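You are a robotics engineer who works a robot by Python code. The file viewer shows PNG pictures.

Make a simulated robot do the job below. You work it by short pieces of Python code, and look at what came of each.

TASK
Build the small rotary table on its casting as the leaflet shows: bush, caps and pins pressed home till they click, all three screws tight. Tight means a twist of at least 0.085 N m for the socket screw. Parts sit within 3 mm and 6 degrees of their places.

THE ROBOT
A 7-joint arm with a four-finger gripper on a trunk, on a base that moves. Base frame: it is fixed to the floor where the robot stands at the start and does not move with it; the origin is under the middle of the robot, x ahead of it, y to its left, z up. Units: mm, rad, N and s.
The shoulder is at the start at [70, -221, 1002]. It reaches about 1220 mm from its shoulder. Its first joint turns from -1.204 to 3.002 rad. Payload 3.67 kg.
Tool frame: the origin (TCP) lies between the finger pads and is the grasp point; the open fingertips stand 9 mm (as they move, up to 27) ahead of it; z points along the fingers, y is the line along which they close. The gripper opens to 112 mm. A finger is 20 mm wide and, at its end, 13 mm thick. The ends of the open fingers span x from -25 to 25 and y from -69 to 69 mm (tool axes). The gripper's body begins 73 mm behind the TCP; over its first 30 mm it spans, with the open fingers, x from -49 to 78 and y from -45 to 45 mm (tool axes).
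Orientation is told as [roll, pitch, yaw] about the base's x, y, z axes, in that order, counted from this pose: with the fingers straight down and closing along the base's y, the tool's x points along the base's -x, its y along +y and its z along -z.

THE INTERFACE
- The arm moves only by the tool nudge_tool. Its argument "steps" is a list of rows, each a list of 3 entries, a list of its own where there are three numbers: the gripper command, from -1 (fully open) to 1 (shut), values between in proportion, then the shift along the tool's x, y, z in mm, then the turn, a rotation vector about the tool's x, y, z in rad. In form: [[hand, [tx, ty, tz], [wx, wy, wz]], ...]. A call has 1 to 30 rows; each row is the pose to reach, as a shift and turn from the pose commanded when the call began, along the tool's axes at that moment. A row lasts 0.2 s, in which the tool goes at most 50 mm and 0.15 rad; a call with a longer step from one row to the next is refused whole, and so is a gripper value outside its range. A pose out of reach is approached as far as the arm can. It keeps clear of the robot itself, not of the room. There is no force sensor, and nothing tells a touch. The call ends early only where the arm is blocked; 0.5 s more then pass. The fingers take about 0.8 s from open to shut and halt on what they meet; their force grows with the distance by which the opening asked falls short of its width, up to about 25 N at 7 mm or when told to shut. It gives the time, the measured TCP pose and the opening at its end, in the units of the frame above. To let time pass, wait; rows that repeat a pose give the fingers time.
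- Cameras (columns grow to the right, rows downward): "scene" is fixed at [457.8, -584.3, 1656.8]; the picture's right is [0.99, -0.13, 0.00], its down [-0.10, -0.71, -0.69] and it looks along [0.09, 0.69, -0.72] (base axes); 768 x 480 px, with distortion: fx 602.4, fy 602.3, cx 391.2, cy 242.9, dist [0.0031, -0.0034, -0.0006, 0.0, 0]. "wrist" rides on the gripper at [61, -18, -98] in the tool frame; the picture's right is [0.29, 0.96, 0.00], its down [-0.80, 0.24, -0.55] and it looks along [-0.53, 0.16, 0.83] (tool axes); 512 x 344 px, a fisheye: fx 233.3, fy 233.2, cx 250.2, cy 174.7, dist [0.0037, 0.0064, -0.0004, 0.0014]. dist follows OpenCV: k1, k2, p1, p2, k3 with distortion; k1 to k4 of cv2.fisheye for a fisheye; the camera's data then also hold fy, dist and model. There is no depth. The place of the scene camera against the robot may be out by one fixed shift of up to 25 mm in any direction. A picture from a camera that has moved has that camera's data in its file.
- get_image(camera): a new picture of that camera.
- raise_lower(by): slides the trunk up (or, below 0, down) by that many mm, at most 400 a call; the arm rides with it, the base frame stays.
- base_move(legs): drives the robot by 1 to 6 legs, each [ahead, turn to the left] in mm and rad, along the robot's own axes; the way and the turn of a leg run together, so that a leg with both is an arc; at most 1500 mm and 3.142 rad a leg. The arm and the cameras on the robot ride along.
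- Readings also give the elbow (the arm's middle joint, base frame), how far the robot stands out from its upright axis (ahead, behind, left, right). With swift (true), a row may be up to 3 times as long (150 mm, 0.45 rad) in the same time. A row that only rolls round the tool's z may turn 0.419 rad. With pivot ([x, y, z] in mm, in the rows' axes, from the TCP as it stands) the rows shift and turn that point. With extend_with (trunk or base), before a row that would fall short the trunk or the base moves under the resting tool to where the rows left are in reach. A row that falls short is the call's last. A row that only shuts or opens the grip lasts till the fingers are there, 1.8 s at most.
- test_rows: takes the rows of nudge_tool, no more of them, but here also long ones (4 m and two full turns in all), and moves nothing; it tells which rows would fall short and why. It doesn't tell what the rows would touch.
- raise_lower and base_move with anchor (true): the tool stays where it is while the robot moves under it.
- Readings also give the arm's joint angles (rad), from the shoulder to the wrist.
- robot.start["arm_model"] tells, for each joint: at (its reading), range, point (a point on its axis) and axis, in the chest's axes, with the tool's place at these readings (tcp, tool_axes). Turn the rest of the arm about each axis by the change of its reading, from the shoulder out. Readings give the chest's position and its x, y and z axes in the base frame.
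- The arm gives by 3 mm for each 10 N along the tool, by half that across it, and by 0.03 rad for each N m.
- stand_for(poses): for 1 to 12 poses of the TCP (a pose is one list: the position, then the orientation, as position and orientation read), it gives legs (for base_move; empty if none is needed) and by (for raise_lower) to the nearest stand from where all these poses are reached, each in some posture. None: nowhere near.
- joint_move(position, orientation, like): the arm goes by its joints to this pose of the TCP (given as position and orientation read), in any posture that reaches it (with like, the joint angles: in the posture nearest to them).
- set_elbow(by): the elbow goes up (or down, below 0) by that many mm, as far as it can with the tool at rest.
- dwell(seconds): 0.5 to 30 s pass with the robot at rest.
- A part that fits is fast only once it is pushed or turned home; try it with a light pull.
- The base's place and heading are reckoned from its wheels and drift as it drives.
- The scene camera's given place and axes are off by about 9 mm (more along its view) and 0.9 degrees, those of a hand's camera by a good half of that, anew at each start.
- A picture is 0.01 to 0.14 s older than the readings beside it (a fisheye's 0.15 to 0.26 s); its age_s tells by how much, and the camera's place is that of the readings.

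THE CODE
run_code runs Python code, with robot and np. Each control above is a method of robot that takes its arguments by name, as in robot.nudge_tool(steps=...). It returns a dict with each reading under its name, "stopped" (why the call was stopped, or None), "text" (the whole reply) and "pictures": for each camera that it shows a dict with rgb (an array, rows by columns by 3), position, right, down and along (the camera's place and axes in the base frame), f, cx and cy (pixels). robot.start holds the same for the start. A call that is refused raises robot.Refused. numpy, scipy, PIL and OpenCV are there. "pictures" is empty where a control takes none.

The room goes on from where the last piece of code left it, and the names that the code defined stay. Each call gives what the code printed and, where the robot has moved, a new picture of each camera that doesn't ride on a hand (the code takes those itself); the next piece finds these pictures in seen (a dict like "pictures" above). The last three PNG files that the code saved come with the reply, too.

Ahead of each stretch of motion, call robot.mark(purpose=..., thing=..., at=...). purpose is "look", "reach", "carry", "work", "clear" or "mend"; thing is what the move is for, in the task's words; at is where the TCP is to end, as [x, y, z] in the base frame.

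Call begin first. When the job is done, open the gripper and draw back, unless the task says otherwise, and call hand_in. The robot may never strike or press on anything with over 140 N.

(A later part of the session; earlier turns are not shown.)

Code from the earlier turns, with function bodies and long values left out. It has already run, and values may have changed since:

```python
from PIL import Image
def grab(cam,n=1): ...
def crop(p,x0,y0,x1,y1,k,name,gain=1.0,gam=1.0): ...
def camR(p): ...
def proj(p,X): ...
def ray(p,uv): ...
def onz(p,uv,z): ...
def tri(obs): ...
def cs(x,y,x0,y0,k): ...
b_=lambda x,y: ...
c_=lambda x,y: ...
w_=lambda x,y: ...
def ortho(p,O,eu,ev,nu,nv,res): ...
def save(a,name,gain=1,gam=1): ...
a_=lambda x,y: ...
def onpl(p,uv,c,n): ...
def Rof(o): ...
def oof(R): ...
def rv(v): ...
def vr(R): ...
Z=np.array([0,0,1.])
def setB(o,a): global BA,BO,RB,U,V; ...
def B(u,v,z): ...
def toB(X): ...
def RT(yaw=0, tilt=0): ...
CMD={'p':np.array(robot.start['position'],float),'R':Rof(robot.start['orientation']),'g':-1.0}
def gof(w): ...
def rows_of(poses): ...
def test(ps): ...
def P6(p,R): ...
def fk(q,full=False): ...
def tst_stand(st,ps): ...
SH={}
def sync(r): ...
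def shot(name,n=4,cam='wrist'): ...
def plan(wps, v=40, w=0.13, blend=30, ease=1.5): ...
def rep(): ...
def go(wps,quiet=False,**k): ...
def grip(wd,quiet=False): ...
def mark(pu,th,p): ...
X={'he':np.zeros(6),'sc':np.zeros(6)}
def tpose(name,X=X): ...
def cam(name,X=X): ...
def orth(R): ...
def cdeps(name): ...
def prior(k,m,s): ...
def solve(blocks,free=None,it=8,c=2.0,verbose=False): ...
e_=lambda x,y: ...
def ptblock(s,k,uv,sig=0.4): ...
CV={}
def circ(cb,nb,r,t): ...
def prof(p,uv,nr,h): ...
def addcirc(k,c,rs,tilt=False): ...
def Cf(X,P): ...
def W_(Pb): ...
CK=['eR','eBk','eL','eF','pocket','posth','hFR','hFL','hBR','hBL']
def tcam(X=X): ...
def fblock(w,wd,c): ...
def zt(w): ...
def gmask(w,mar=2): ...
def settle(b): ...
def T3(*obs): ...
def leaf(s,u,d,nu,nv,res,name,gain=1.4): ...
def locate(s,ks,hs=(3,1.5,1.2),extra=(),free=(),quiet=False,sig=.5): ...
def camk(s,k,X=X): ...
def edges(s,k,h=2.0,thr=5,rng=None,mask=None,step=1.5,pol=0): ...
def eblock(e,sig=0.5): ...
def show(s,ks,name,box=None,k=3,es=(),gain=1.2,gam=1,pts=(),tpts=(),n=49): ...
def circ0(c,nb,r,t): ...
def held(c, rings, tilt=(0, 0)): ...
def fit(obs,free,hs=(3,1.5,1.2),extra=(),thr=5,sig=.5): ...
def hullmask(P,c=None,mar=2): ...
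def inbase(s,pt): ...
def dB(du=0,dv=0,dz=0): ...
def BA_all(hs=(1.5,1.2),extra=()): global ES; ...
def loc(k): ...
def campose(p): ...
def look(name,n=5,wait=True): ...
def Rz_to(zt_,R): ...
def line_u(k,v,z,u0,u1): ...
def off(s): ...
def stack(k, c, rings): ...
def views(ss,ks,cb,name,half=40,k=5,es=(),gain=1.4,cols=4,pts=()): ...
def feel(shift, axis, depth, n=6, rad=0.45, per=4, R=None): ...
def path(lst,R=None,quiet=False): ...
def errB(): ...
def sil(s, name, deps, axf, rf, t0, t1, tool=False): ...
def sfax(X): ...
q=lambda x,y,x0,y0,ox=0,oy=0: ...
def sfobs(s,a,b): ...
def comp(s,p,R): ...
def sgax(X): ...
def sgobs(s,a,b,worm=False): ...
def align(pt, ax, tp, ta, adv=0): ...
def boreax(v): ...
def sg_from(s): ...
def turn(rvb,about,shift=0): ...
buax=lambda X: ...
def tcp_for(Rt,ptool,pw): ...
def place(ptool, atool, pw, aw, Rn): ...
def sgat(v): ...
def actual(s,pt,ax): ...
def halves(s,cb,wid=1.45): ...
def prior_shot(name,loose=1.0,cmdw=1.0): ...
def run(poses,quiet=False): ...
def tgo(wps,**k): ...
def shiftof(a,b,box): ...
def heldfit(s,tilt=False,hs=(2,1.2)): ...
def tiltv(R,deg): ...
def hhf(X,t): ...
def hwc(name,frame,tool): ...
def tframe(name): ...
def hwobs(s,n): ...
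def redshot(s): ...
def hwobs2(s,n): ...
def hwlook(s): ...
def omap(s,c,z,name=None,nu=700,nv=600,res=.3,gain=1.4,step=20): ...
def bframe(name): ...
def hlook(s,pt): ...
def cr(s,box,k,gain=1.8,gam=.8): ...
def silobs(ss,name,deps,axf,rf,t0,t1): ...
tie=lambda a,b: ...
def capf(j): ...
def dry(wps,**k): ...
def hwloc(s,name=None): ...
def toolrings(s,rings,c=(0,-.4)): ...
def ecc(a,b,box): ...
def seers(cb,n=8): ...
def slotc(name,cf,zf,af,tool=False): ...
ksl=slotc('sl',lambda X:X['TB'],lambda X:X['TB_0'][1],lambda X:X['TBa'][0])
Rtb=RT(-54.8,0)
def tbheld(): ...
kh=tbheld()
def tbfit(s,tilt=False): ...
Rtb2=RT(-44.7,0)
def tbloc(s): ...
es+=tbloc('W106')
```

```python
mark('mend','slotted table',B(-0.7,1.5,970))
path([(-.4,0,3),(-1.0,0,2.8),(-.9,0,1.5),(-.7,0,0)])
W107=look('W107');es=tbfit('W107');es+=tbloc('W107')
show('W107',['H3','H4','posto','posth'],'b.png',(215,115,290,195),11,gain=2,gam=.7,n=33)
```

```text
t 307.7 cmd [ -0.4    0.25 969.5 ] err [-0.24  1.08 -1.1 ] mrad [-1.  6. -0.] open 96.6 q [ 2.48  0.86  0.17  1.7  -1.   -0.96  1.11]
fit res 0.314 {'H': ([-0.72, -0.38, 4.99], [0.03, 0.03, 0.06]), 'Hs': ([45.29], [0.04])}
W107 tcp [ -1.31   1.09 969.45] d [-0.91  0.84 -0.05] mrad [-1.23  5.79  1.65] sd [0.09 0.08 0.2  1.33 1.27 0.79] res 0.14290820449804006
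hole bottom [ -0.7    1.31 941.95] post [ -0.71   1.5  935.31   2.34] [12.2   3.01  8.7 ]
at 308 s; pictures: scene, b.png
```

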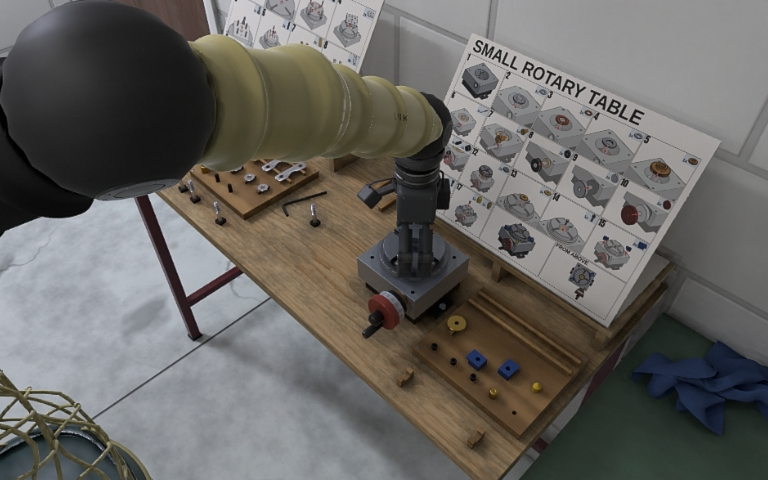

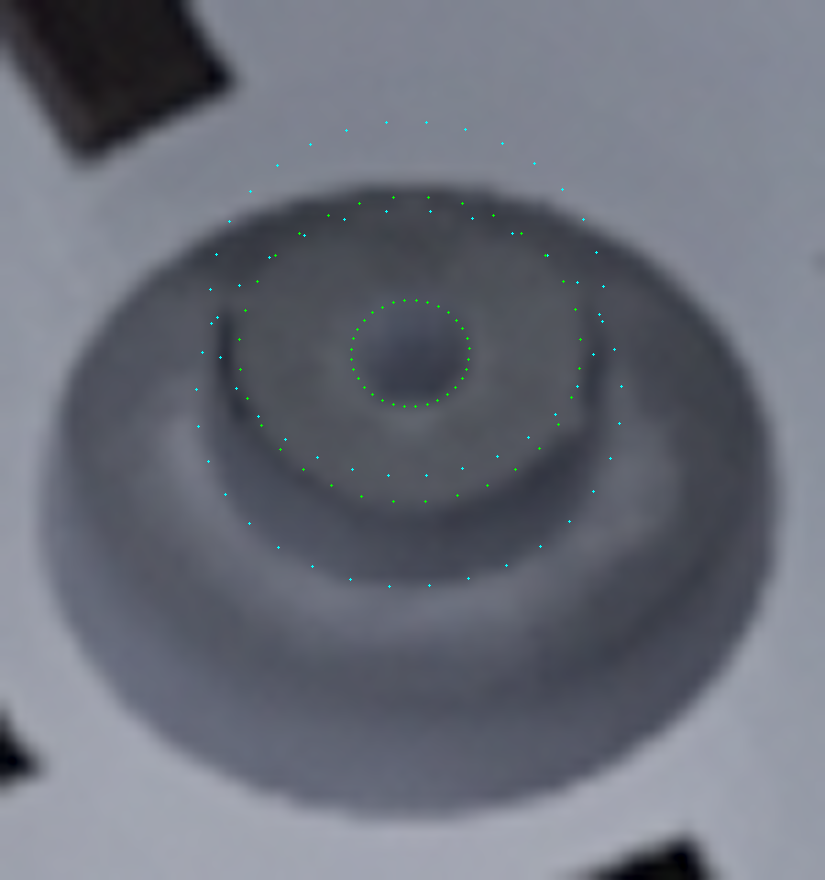

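```python
mark('carry','slotted table',B(-0.7,1.5,963))
path([(0,0,-2.5),(0,0,-5),(0,0,-7.8)])
W108=look('W108');es=tbfit('W108');es+=tbloc('W108')
print('top',inbase('W108',X['H']))
show('W108',['H3','H4','posto','posth'],'b.png',(215,115,290,195),11,gain=2,gam=.7,n=33)
for n_,cb in (('bw',[113.9,-18.3,885]),('s1',[117.5,-74,882]),('s2',[155.5,-74,882]),('s3',[193,-74,882])): print(n_,seers(cb,10))
```

```text
t 309.2 cmd [ -0.4    0.25 961.7 ] err [-1.93  1.52  1.  ] mrad [-1.  3. -0.] open 96.6 q [ 2.46  0.86  0.17  1.7  -1.   -0.95  1.11]
fit res 0.335 {'H': ([-0.44, -0.46, 4.54], [0.03, 0.03, 0.06]), 'Hs': ([45.27], [0.04])}
W108 tcp [ -1.61   1.07 963.34] d [-1.21  0.82  1.64] mrad [-2.22  3.15  1.71] sd [0.08 0.07 0.14 1.33 1.24 0.75] res 0.14299650037658873
hole bottom [ -1.06   1.   936.3 ] post [ -0.71   1.5  935.31   2.34] [12.2   3.01  8.7 ]
top [ -0.99   1.05 958.8 ]
bw [(135, 'W7'), (149, 'W18'), (155, 'W50'), (155, 'W51'), (156, 'W49'), (166, 'W17'), (176, 'W54'), (176, 'W55'), (177, 'W56'), (181, 'W53')]
s1 [(158, 'W48'), (160, 'W17'), (161, 'W49'), (162, 'W50'), (166, 'W7'), (167, 'W6'), (169, 'W51'), (177, 'W52'), (178, 'W53'), (180, 'W37')]
s2 [(167, 'W91'), (167, 'W92'), (181, 'W7'), (182, 'W6'), (184, 'W48'), (186, 'W49'), (186, 'W90'), (187, 'W50'), (188, 'W93'), (193, 'W51')]
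s3 [(145, 'W33'), (152, 'W91'), (152, 'W92'), (174, 'W90'), (175, 'W93'), (202, 'W6'), (202, 'W7'), (213, 'W48'), (215, 'W49'), (216, 'W50')]
at 310 s; pictures: scene, b.png
```

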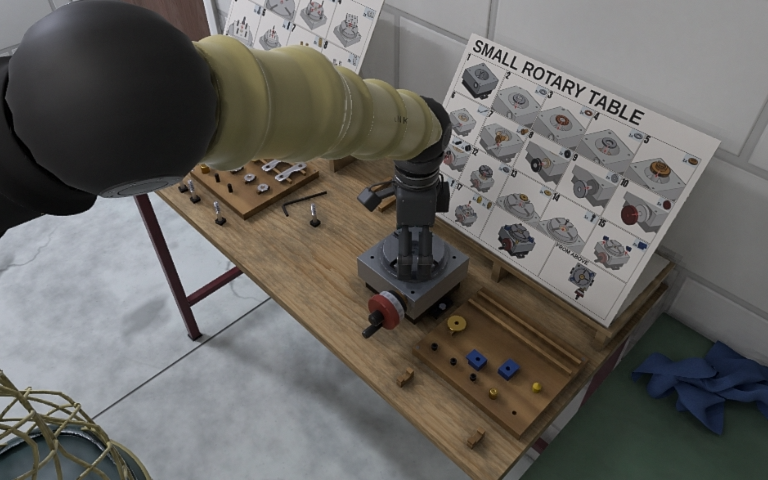

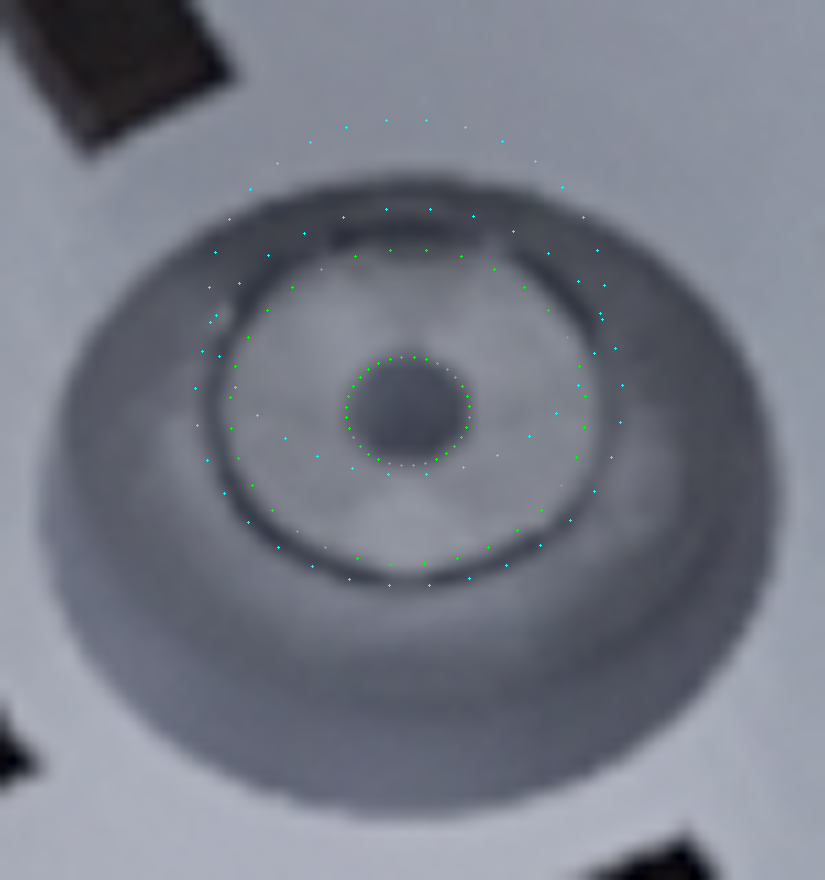

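```python
views(['W7','W18','W50','W17','W54','W56','W100','W94'],[],[113.9,-18.3,882],'a.png',half=32,k=6,cols=4,gain=1.7)
views(['W48','W17','W50','W7','W91','W94','W100','W89'],[],[117.5,-74,880],'b.png',half=16,k=12,cols=4,gain=2.2)
views(['W33','W91','W90','W6','W94','W100','W89','W76'],[],[193,-74,880],'c.png',half=16,k=12,cols=4,gain=2.2)
```

```text
at 310 s; pictures: a.png, b.png, c.png
```

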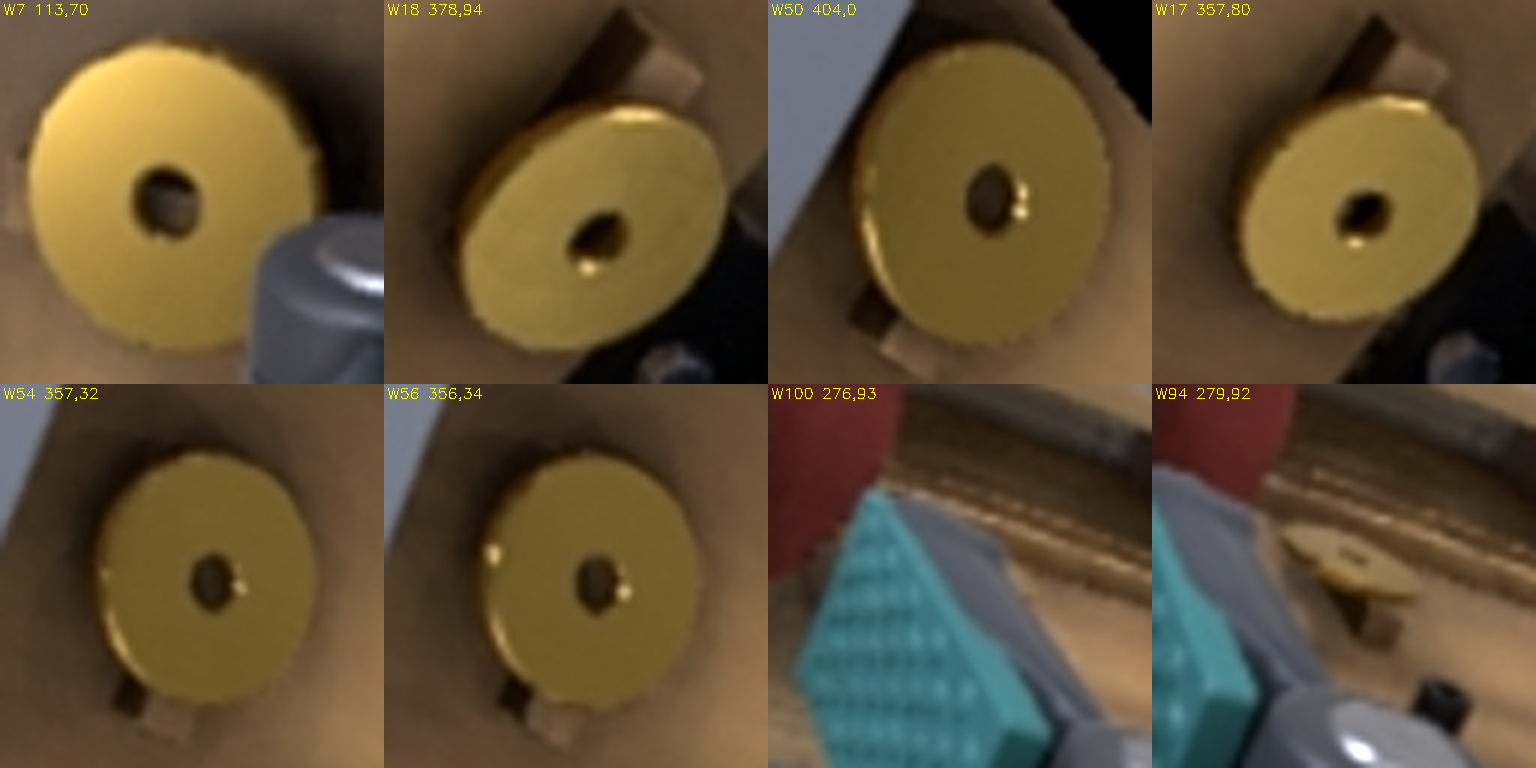

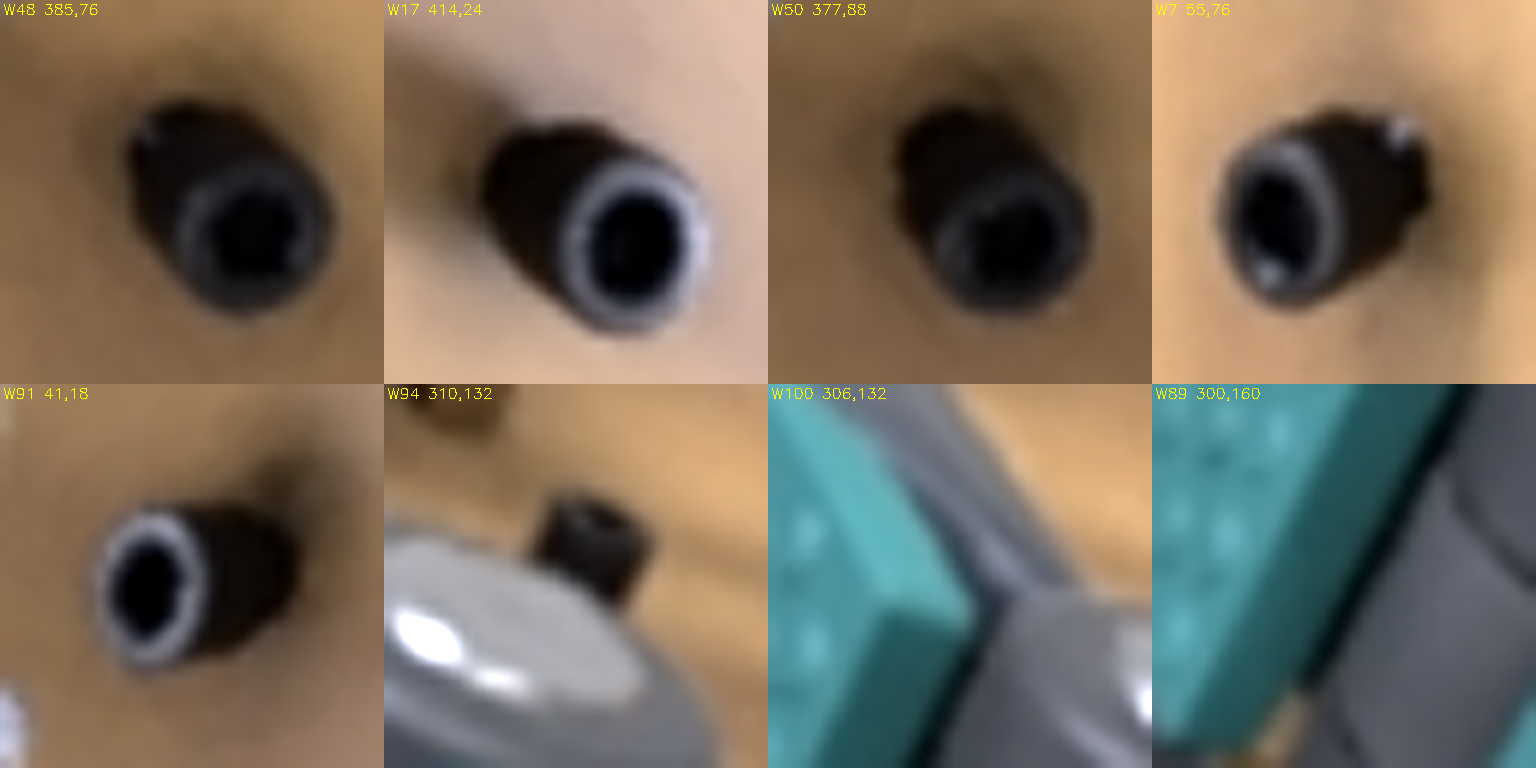

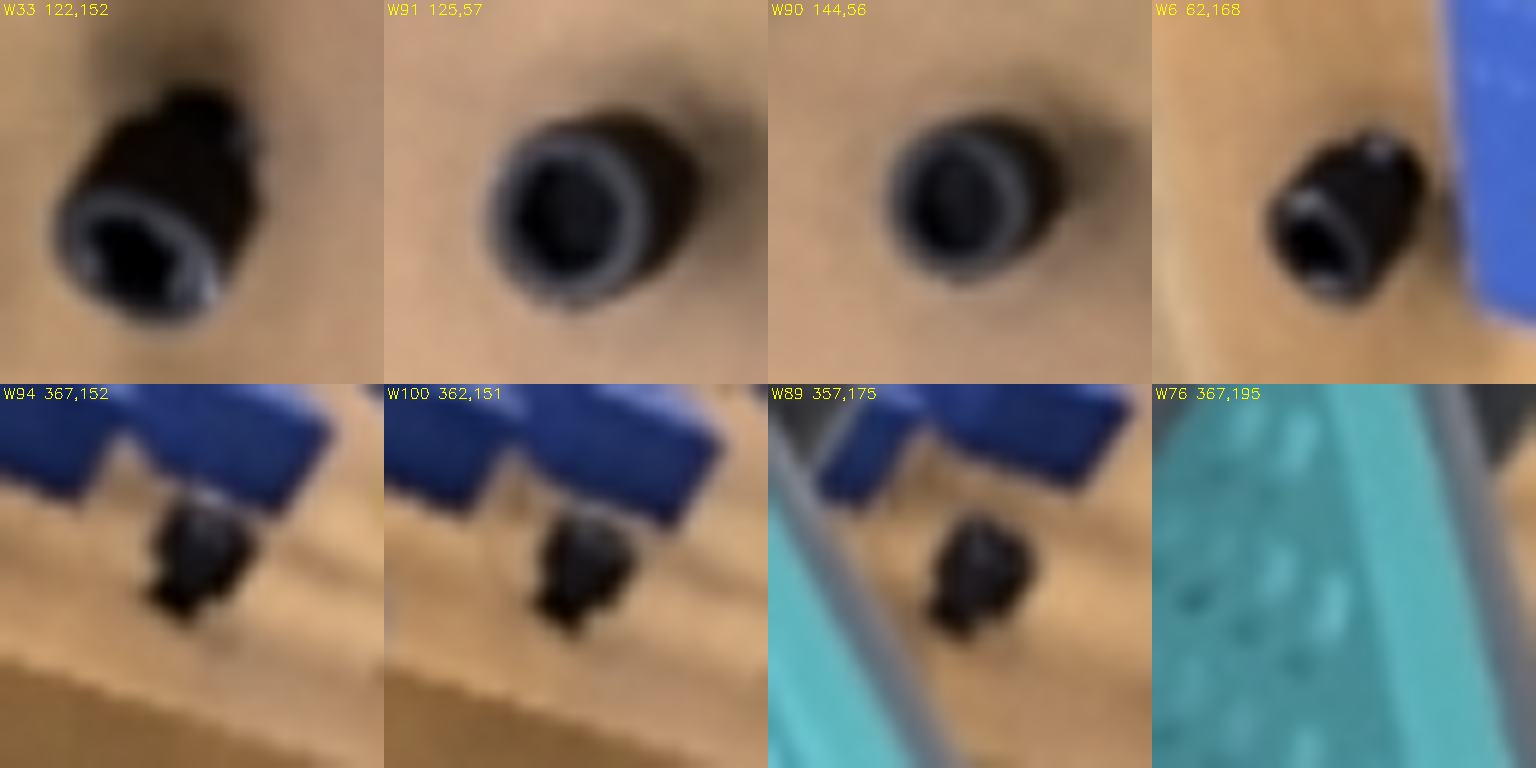

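```python
kb_=stack('BW',X['bw'][:2],[(14.9,886),(3.3,886),(14.9,883.3)])
SS=['W7','W18','W50','W17','W54','W56'];ob=[]
for s in SS:
    SH[s].pop('hmask',None);near,far=halves(s,X['BW'],1.0);ob+=[(s,'BW_0',far),(s,'BW_0',near),(s,'BW_2',near),(s,'BW_1',near)]
tz=lambda a,b:([a,b],lambda X:np.array([(X[a][1]-X[b][1])/.02]),False)
es=fit(ob,['BW','BW_0','BW_1','BW_2'],hs=(1.5,1.2),thr=3,extra=[tie('BW_0','BW_2'),tz('BW_0','BW_1')])
views(SS+['W94'],kb_,[113.9,-18.3,884],'a.png',half=32,k=6,cols=4,gain=1.7,es=es)
SCV={1:['W48','W17','W50','W7','W91','W90','W52'],2:['W91','W7','W6','W48','W90','W50','W52'],3:['W33','W91','W90','W6','W48','W50','W52']}
for i,u in ((1,118.5),(2,156.3),(3,194)):
    k=f'SC{i}';kk=stack(k,(u,-73.3),[(5,885),(2.9,885),(5,879)]);ob=[]
    for s in SCV[i]:
        SH[s].pop('hmask',None);near,far=halves(s,X[k],1.2);ob+=[(s,k+'_0',far),(s,k+'_0',near),(s,k+'_1')]+[(s,q) for q in sil(s,k,[k,k+'_0'],lambda X,k=k:(W_([X[k][0],X[k][1],X[k+'_0'][1]]),-Z),lambda X,k=k:X[k+'_0'][0],0,5)]
    es=fit(ob,[k,k+'_0',k+'_1'],hs=(2.5,1.5,1.2),thr=2.5,extra=[tz(k+'_0',k+'_1')])
    views(SCV[i],kk,[u,-73.3,881],f'sc{i}.png',half=14,k=8,cols=7,gain=2.2,es=es)
Image.fromarray(np.vstack([np.array(Image.open(f'sc{i}.png')) for i in (1,2,3)])).save('b.png')
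Image.fromarray(np.hstack([np.clip(leaf(s,u,d,500,400,.16,None)*1.3,0,255).astype(np.uint8) for s,u,d in [('W70',175,125),('W70',-65,60),('W70',100,125)]])).save('c.png')
```

```text
fit res 0.234 {'BW': ([113.99, -18.3], [0.04, 0.05]), 'BW_0': ([14.97, 885.98], [0.04, 0.06]), 'BW_2': ([14.95, 884.35], [0.04, 0.12]), 'BW_1': ([3.19, 885.98], [0.09, 0.06])}
fit res 0.206 {'SC1': ([117.51, -73.3], [0.05, 0.04]), 'SC1_0': ([4.66, 885.26], [0.04, 0.06]), 'SC1_1': ([2.86, 885.26], [0.05, 0.06])}
fit res 0.245 {'SC2': ([155.58, -73.09], [0.06, 0.05]), 'SC2_0': ([4.63, 885.45], [0.05, 0.07]), 'SC2_1': ([2.88, 885.45], [0.06, 0.07])}
fit res 0.28 {'SC3': ([193.66, -72.91], [0.06, 0.05]), 'SC3_0': ([4.52, 885.53], [0.05, 0.06]), 'SC3_1': ([3.05, 885.54], [0.06, 0.06])}
at 310 s; pictures: sc3.png, b.png, c.png
```

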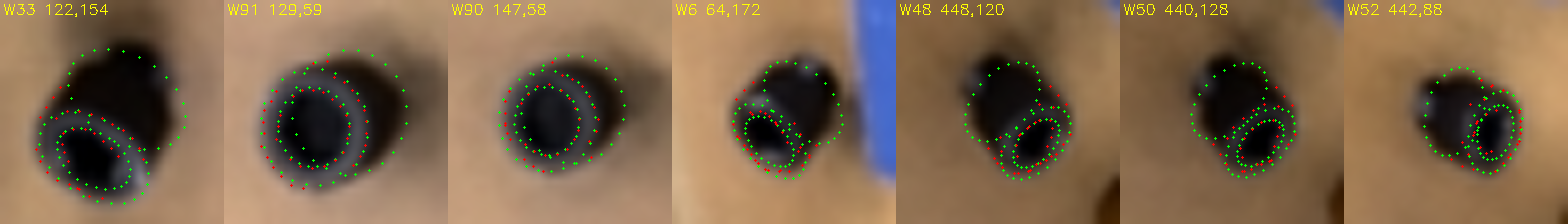

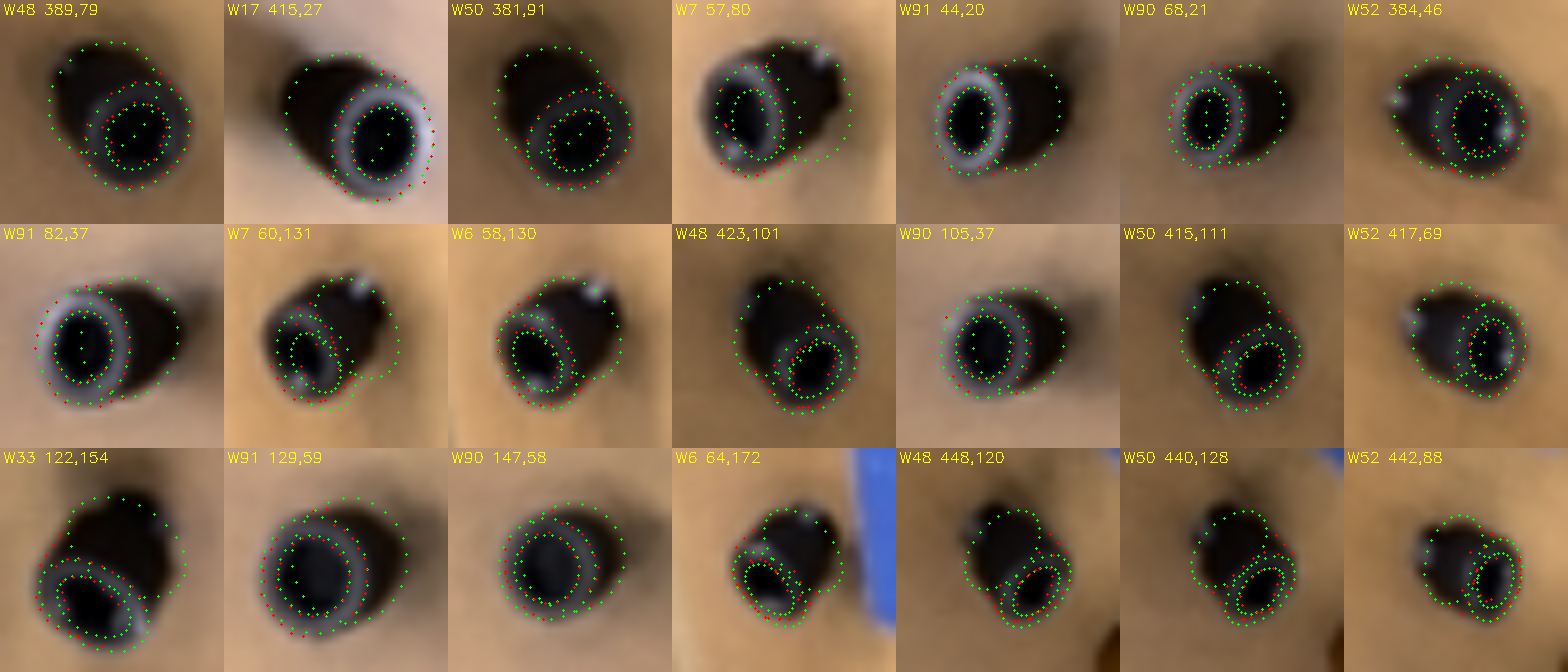

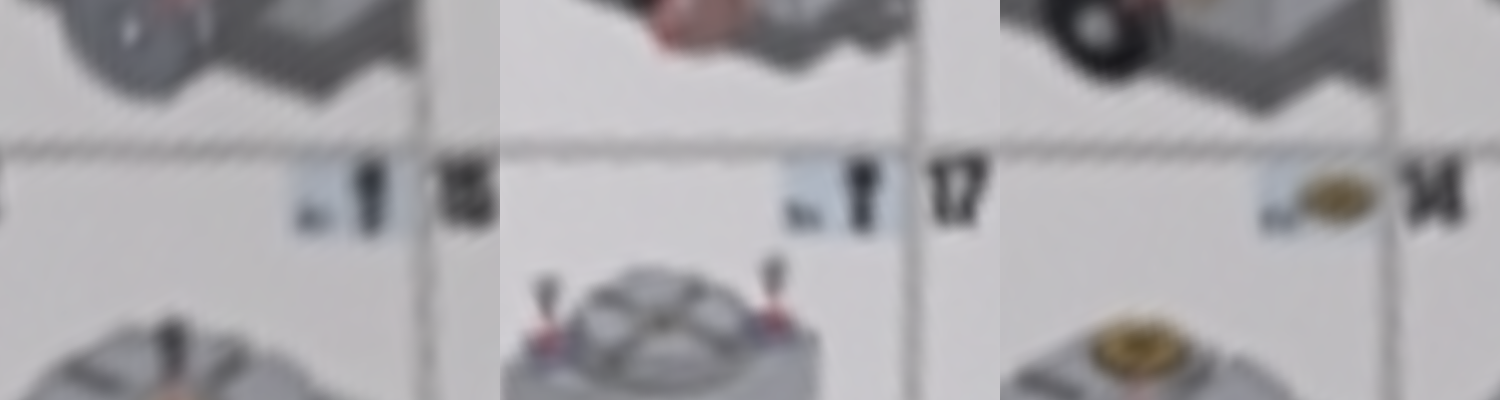

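```python
R00=RT(0,0)
mark('clear','slotted table',B(0,0,1000))
run([(dB(0,0,1),Rtb2,gof(112))],True)
mark('reach','brass washer',B(114,-18.3,909.5))
tgo([(B(0,0,1002),Rtb2,112,25),(B(60,-10,1008),RT(-20),40),(B(114.8,-19.3,985),R00,40),(B(114.8,-19.3,928),R00,40,22)],v=40,w=.14,blend=25)
W109=look('W109')
es=locate('W109',['BW_0','BW_1','c10','c20','SC1_1','SC2_1','hFR','eR'])
t,R=tpose('W109');print('washer in tool',R.T@(B(*X['BW'],886)-t))
show('W109',['BW_0','BW_1','c10','c20','SC1_1','SC2_1','hFR','eR'],'a.png',k=3,es=es,gain=1.4)
S109=shot('S109',6,'scene')
```

```text
t 313.8 cmd [114.8 -19.3 928. ] err [-1.18  1.04 -0.6 ] mrad [-1.  5. -4.] open 39.9 q [ 2.46  1.07  0.2   1.59 -1.15 -1.05  0.21]
W109 tcp [113.84 -18.09 926.95] d [-0.96  1.21 -1.05] mrad [ 1.5   1.68 -1.36] sd [0.06 0.07 0.08 1.14 1.09 0.72] res 0.14863270521776234
washer in tool [ 0.27 -0.21 40.95]
at 314 s; pictures: scene, a.png
```

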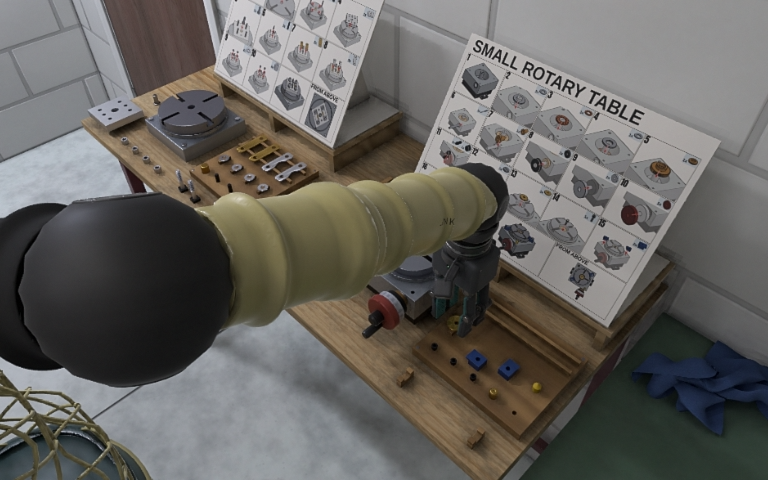

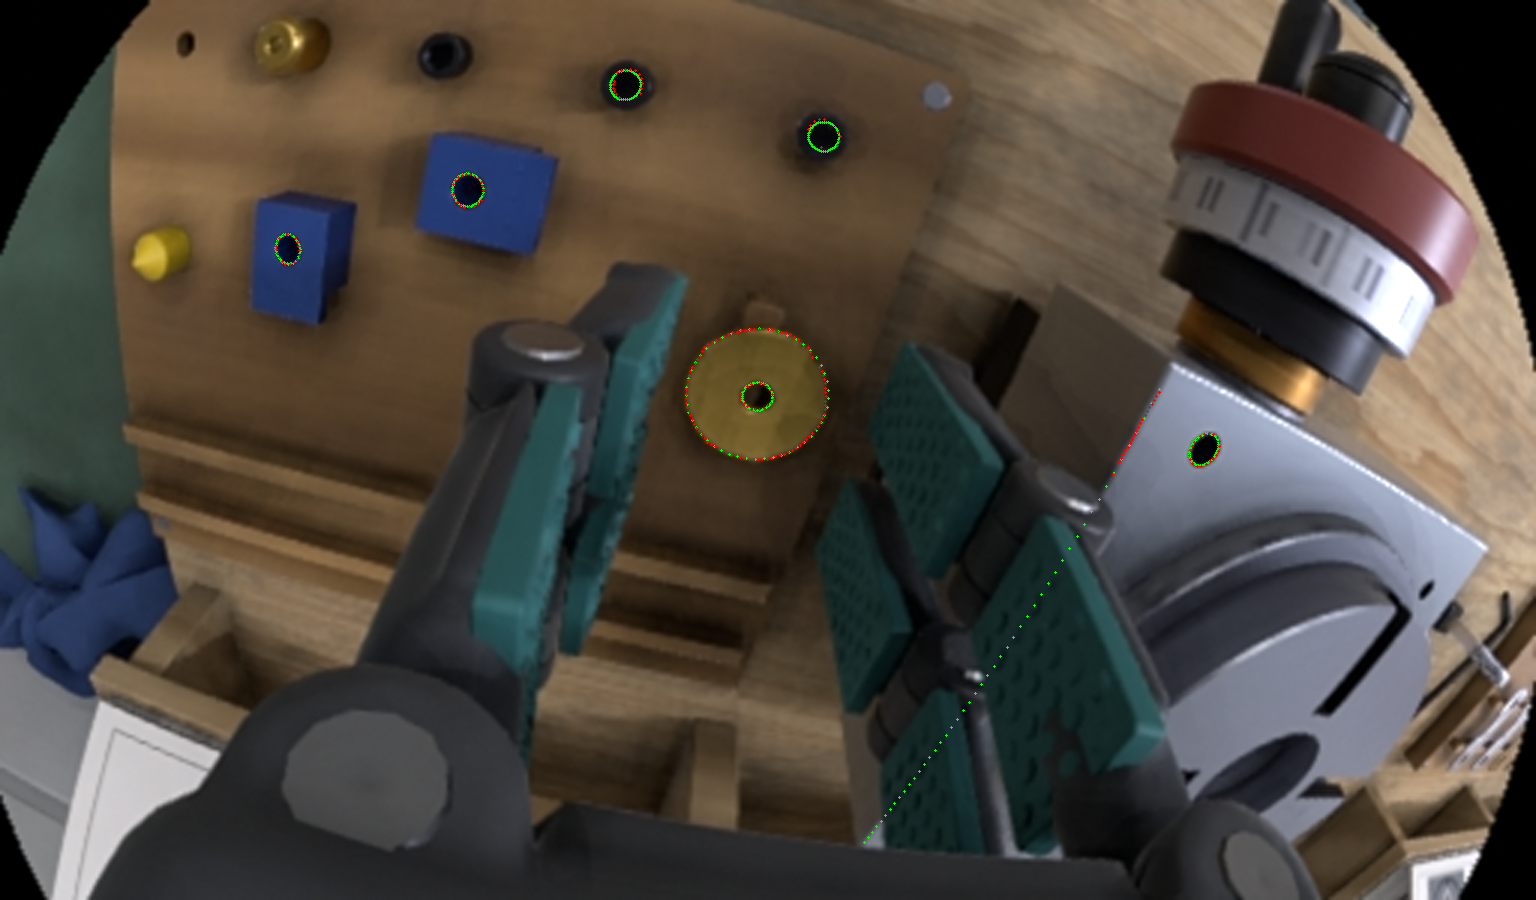

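```python
go([(dB(-.1,-.2,-17.5),R00,40,10)],ease=1.5)
grip(0)
mark('carry','brass washer',B(-0.7,1.5,987))
path([(0,0,3),(0,0,9),(0,0,18)])
W110=look('W110')
kw_=held([0,-.4,23.5],[(3.2,0),(14.95,0),(14.95,1.8)])
SH['W110']['tmask']=gmask(SH['W110']['open'],0)
es=fit([('W110','H0'),('W110','H1')],['H'],hs=(2,1.2),thr=3)
show('W110',kw_,'a.png',(205,90,305,200),9,gain=1.8,gam=.8,n=33,es=es)
```

```text
t 315.5 cmd [114.7 -19.5 910.5] err [-0.03  1.94 -0.5 ] mrad [-1.  4. -4.] open 39.9 q [ 2.42  1.07  0.2   1.59 -1.15 -1.02  0.21]
t 316.0 cmd [114.7 -19.5 910.5] err [-0.07  1.72 -0.3 ] mrad [-1.  5. -4.] open 28.0 q [ 2.42  1.07  0.2   1.59 -1.15 -1.02  0.21]
t 317.0 cmd [114.7 -19.5 928.5] err [-0.69  0.93 -0.3 ] mrad [-1.  5. -4.] open 28.0 q [ 2.46  1.07  0.2   1.6  -1.14 -1.05  0.21]
fit res 0.197 {'H': ([-0.09, -0.71, 23.37], [0.21, 0.12, 0.45])}
at 318 s; pictures: scene, a.png
```

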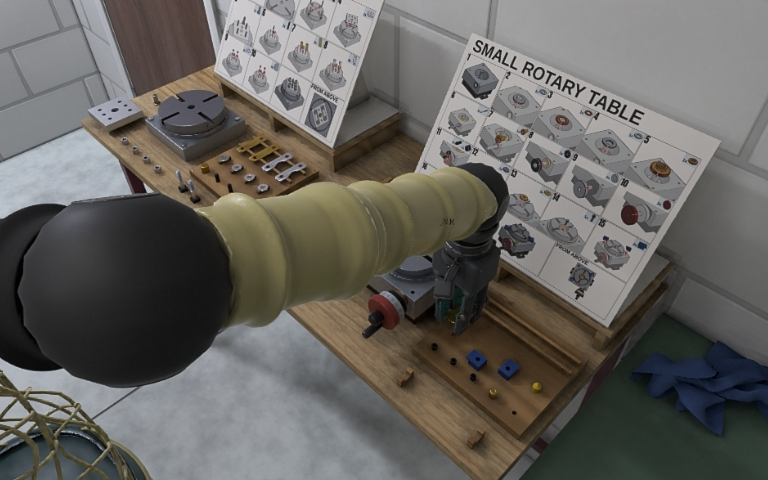

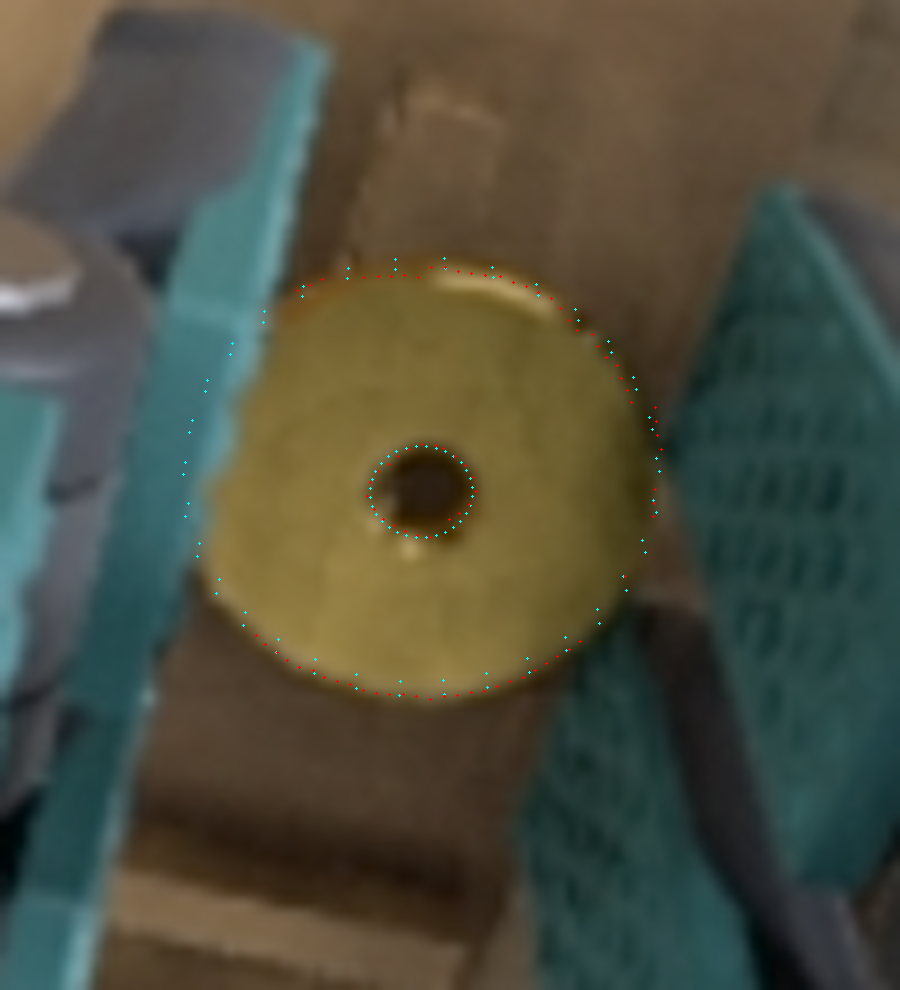

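```python
tgo([(B(114.7,-19.5,1002),R00,None,30),(B(20,-1,1004),R00),(B(-.3,.4,998),R00,None,15),(B(-.3,.4,988),R00,None,8)],v=38,blend=22)
W111=look('W111')
X['TB']=np.array([-.8,1.3]);X['TB_0']=np.array([48.6,958.8]);X['TB_1']=np.array([16.6,958.8]);X['TBa']=np.array([.1,3.6]);X['TB_2']=np.array([54.6,943.8]);X['TB_3']=np.array([54.6,936.3]);X['TB_4']=np.array([48.6,943.8]);X['TB_5']=np.array([16.6,947.5]);X['TB_6']=np.array([10.3,947.5])
LT=['eF','eL','eR','hFL','hFR']
def wloc(s,free=()):
    SH[s]['hmask']=SH[s]['mask']|hullmask(CV['H1'][1](X,np.linspace(0,6.28,40)),mar=2)
    return locate(s,LT+['TB_0']+ksl,free=free)
es=wloc('W111',['TB','TBa']);print(X['TB'],X['TBa'])
SH['W111']['tmask']=gmask(SH['W111']['open'],0);es+=fit([('W111','H0'),('W111','H1')],['H'],hs=(1.2,),thr=3,extra=[prior('H',[0,-.6,23.4],[1,1,.2])])
print('washer',inbase('W111',X['H']))
show('W111',LT+['TB_0','TB_1']+ksl+kw_,'a.png',k=3,es=es,gain=1.4)
show('W111',kw_[:2]+['TB_1'],'b.png',(205,90,305,200),9,gain=1.8,gam=.8,n=33)
```

```text
t 319.6 cmd [ -0.3   0.4 988. ] err [-1.44  1.8   0.7 ] mrad [-1.  5. -4.] open 28.0 q [ 2.47  0.94  0.28  1.7  -1.09 -1.07  0.38]
W111 tcp [ -1.18   1.59 987.85] d [-0.88  1.19 -0.15] mrad [-0.96  5.07 -1.72] sd [0.09 0.1  0.09 1.27 1.22 0.64] res 0.14854117407207565
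[-0.41  1.29] [-0.05  3.84]
fit res 0.237 {'H': ([-0.04, -0.77, 23.41], [0.1, 0.09, 0.18])}
washer [ -0.53   1.6  964.44]
at 320 s; pictures: scene, a.png, b.png
```

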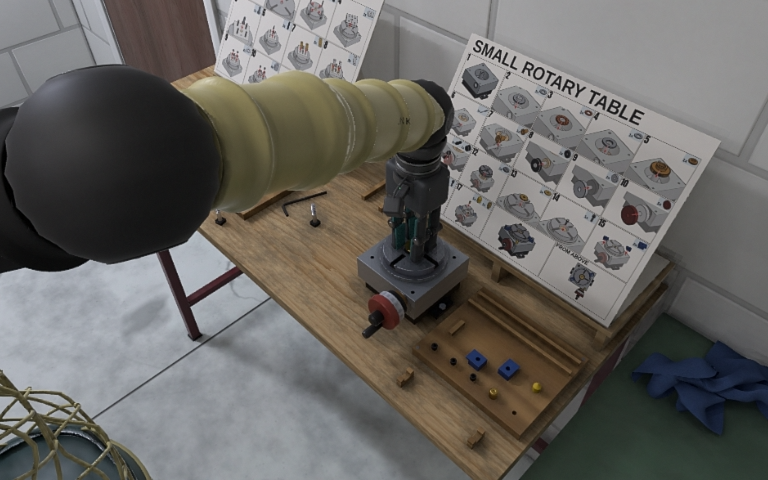

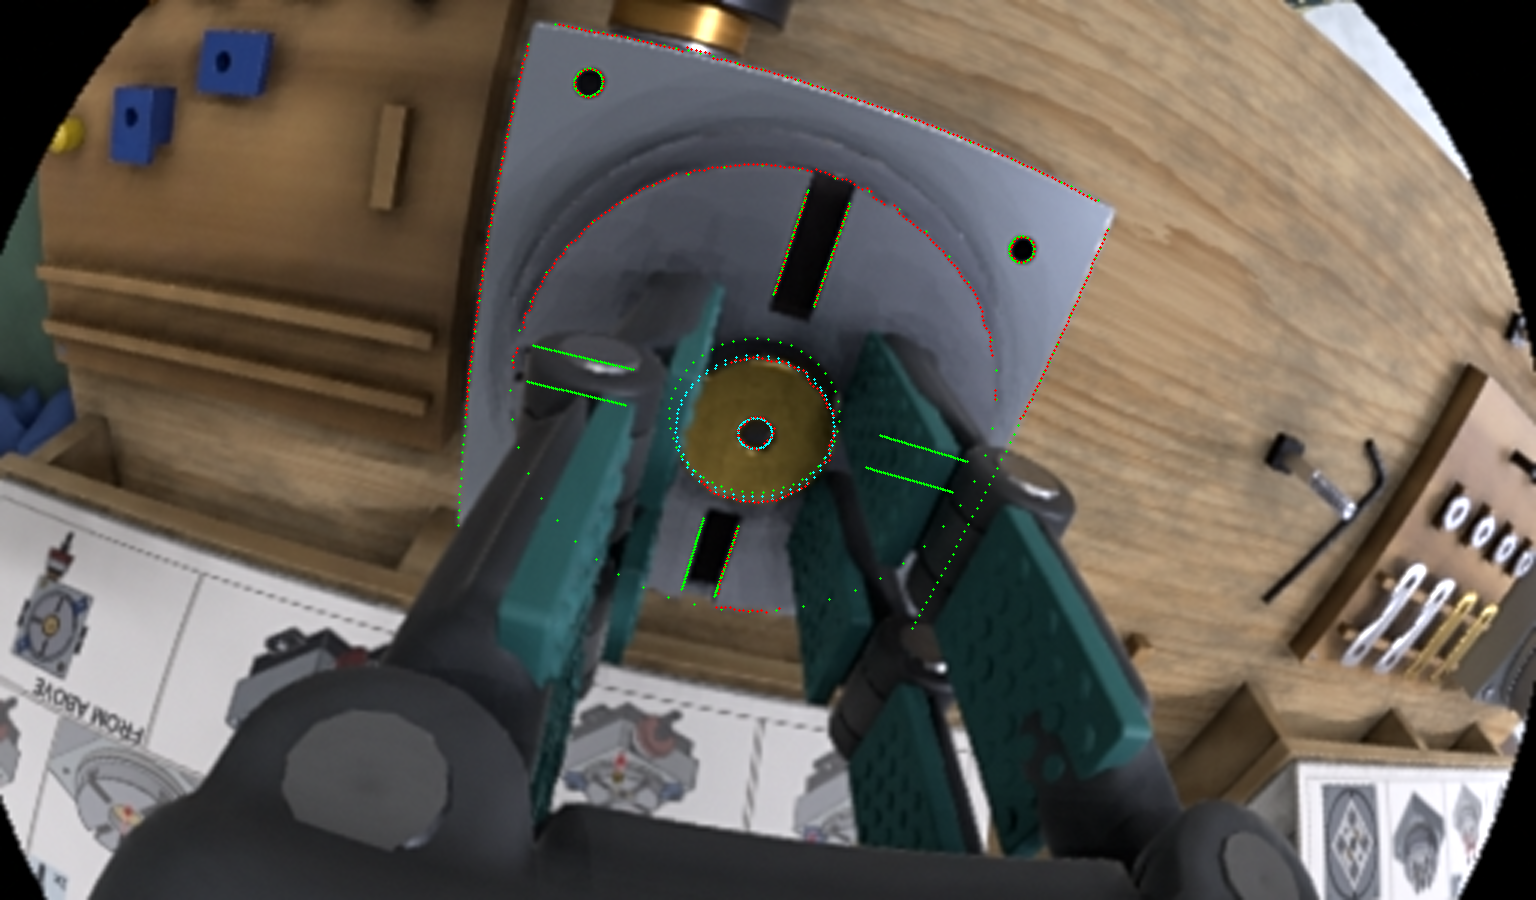

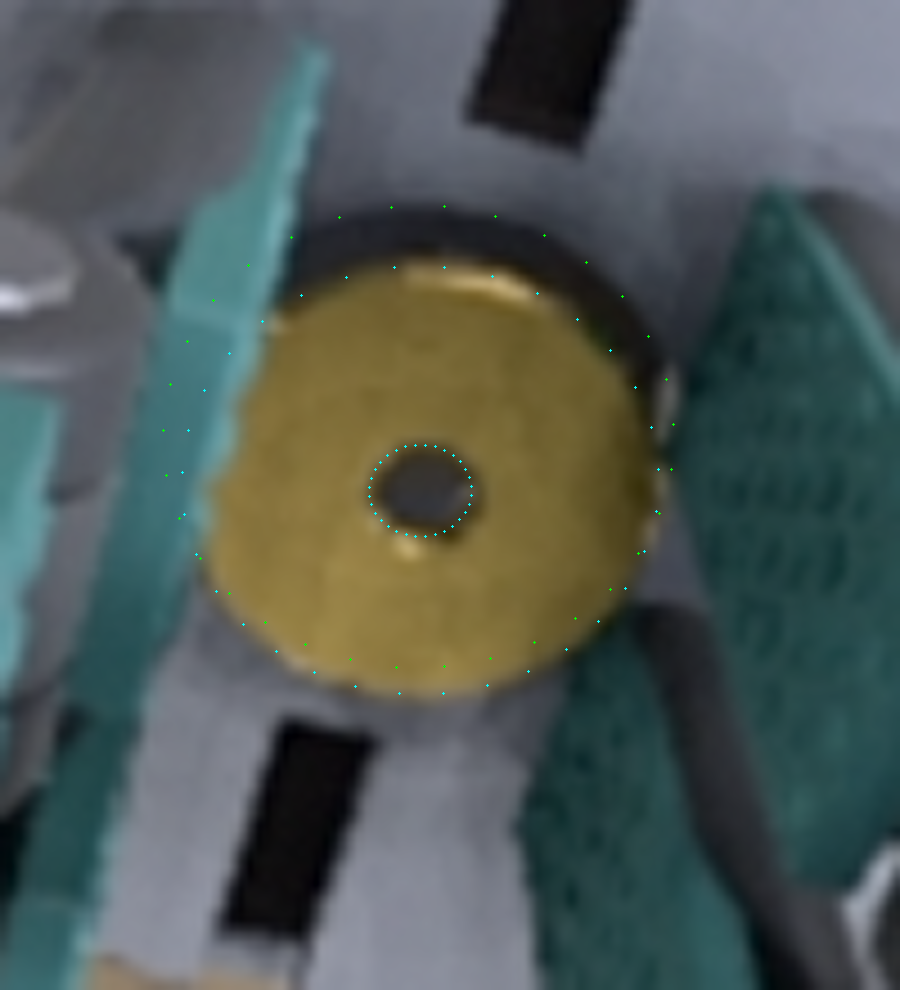

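```python
run([(dB(0,0,-1.2),R00,CMD['g'])],True)
grip(35)
W112=look('W112');SH['W112']['hmask']=SH['W112']['mask']
es=locate('W112',LT+['TB_0','TB_1']+ksl)
X['BW']=np.array([-.7,1.5]);X['BW_0']=np.array([14.95,949.4]);X['BW_1']=np.array([3.2,949.4])
es=fit([('W112','BW_0',(.3,2.8)),('W112','BW_1')],['BW'],hs=(3,2,1.2),thr=3)
show('W112',['BW_0','BW_1','TB_1','posth'],'b.png',(205,90,305,200),9,gain=1.8,gam=.8,n=33,es=es)
```

```text
t 321.3 cmd [ -0.3   0.4 986.8] err [-0.49  1.06 -0.9 ] mrad [-1.  5. -4.] open 34.8 q [ 2.47  0.94  0.27  1.7  -1.09 -1.07  0.38]
W112 tcp [ -1.1    1.1  986.53] d [-0.8   0.7  -0.27] mrad [-3.26  4.92 -2.56] sd [0.05 0.05 0.07 0.89 0.92 0.54] res 0.1382065193488261
fit res 0.138 {'BW': ([-0.7, 2.47], [0.1, 0.08])}
at 322 s; pictures: scene, b.png
```

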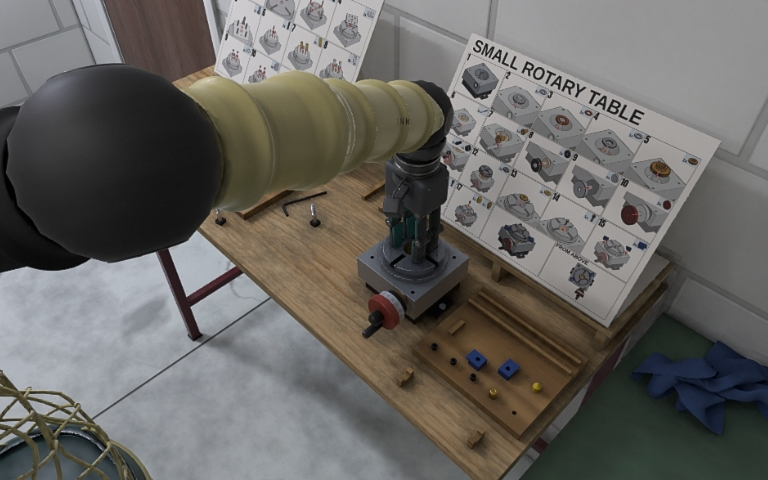

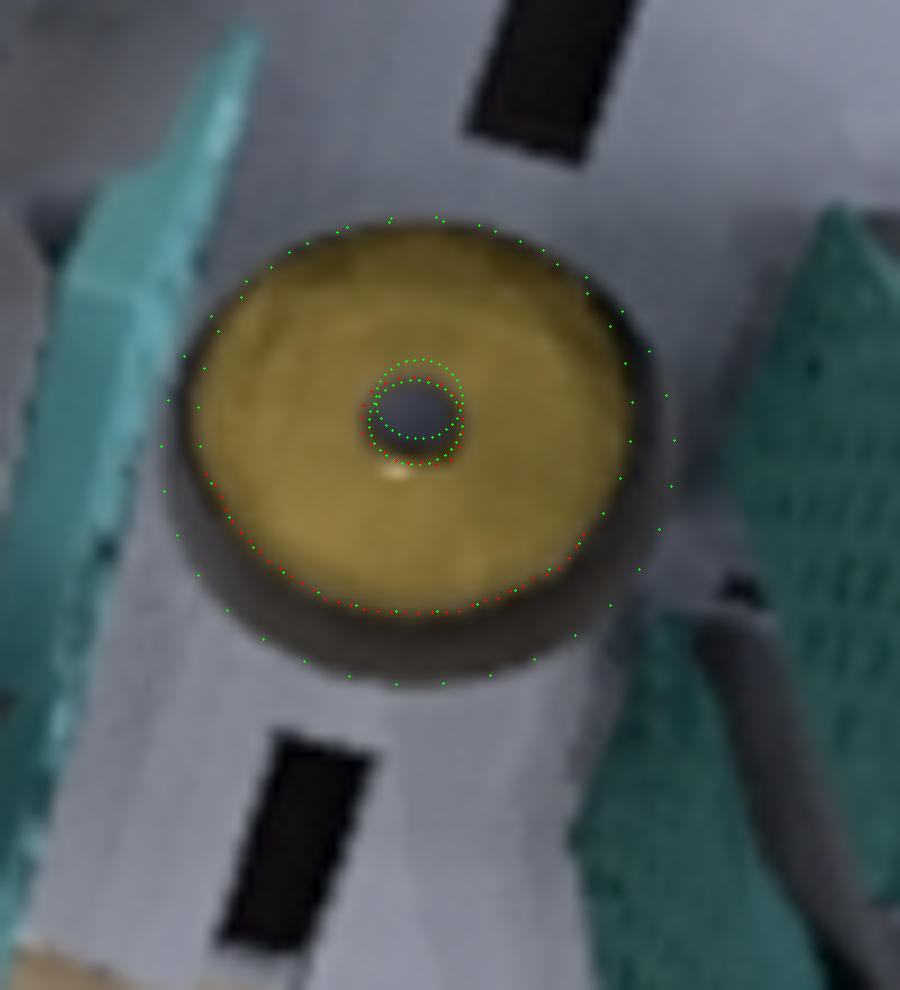

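```python
Rs=RT(165,0);XS=16.
ps_=tcp_for(Rs,[XS,-.4,0],B(*X['SC2'],925))+RB@np.array([1,-1.2,0])
mark('reach','socket screw',ps_-Z*17)
tgo([(B(10,-8,1010),RT(15),18),(ps_+Z*70-U*20,RT(140),18),(ps_+Z*30,Rs,18),(ps_,Rs,18,15)],v=40,w=.145,blend=30)
W113=look('W113')
es=locate('W113',['c10','c20','SC1_1','SC3_1','hFR','eR','eF'])
es+=fit([('W113','SC2_1'),('W113','SC2_0')],['SC2'],hs=(2,1.2),thr=2.5)
t,R=tpose('W113');print('screw in tool',R.T@(B(*X['SC2'],885.4)-t))
show('W113',['c10','c20','SC1_1','SC2_1','SC2_0','SC3_1','hFR','eR','eF'],'a.png',k=3,es=es,gain=1.4)
```

```text
t 327.8 cmd [152.82 -89.85 925.  ] err [-3.56  1.23  0.4 ] mrad [0. 4. 0.] open 18.1 q [ 2.59  1.43  0.34  1.72 -1.48 -1.33 -2.6 ]
W113 tcp [151.96 -89.27 923.37] d [-0.86  0.57 -1.63] mrad [0.01 4.16 3.59] sd [0.09 0.06 0.09 1.23 1.21 0.61] res 0.12436817948318882
fit res 0.282 {'SC2': ([155.7, -73.23], [0.12, 0.11])}
screw in tool [16.5  -0.33 37.95]
at 328 s; pictures: scene, a.png
```

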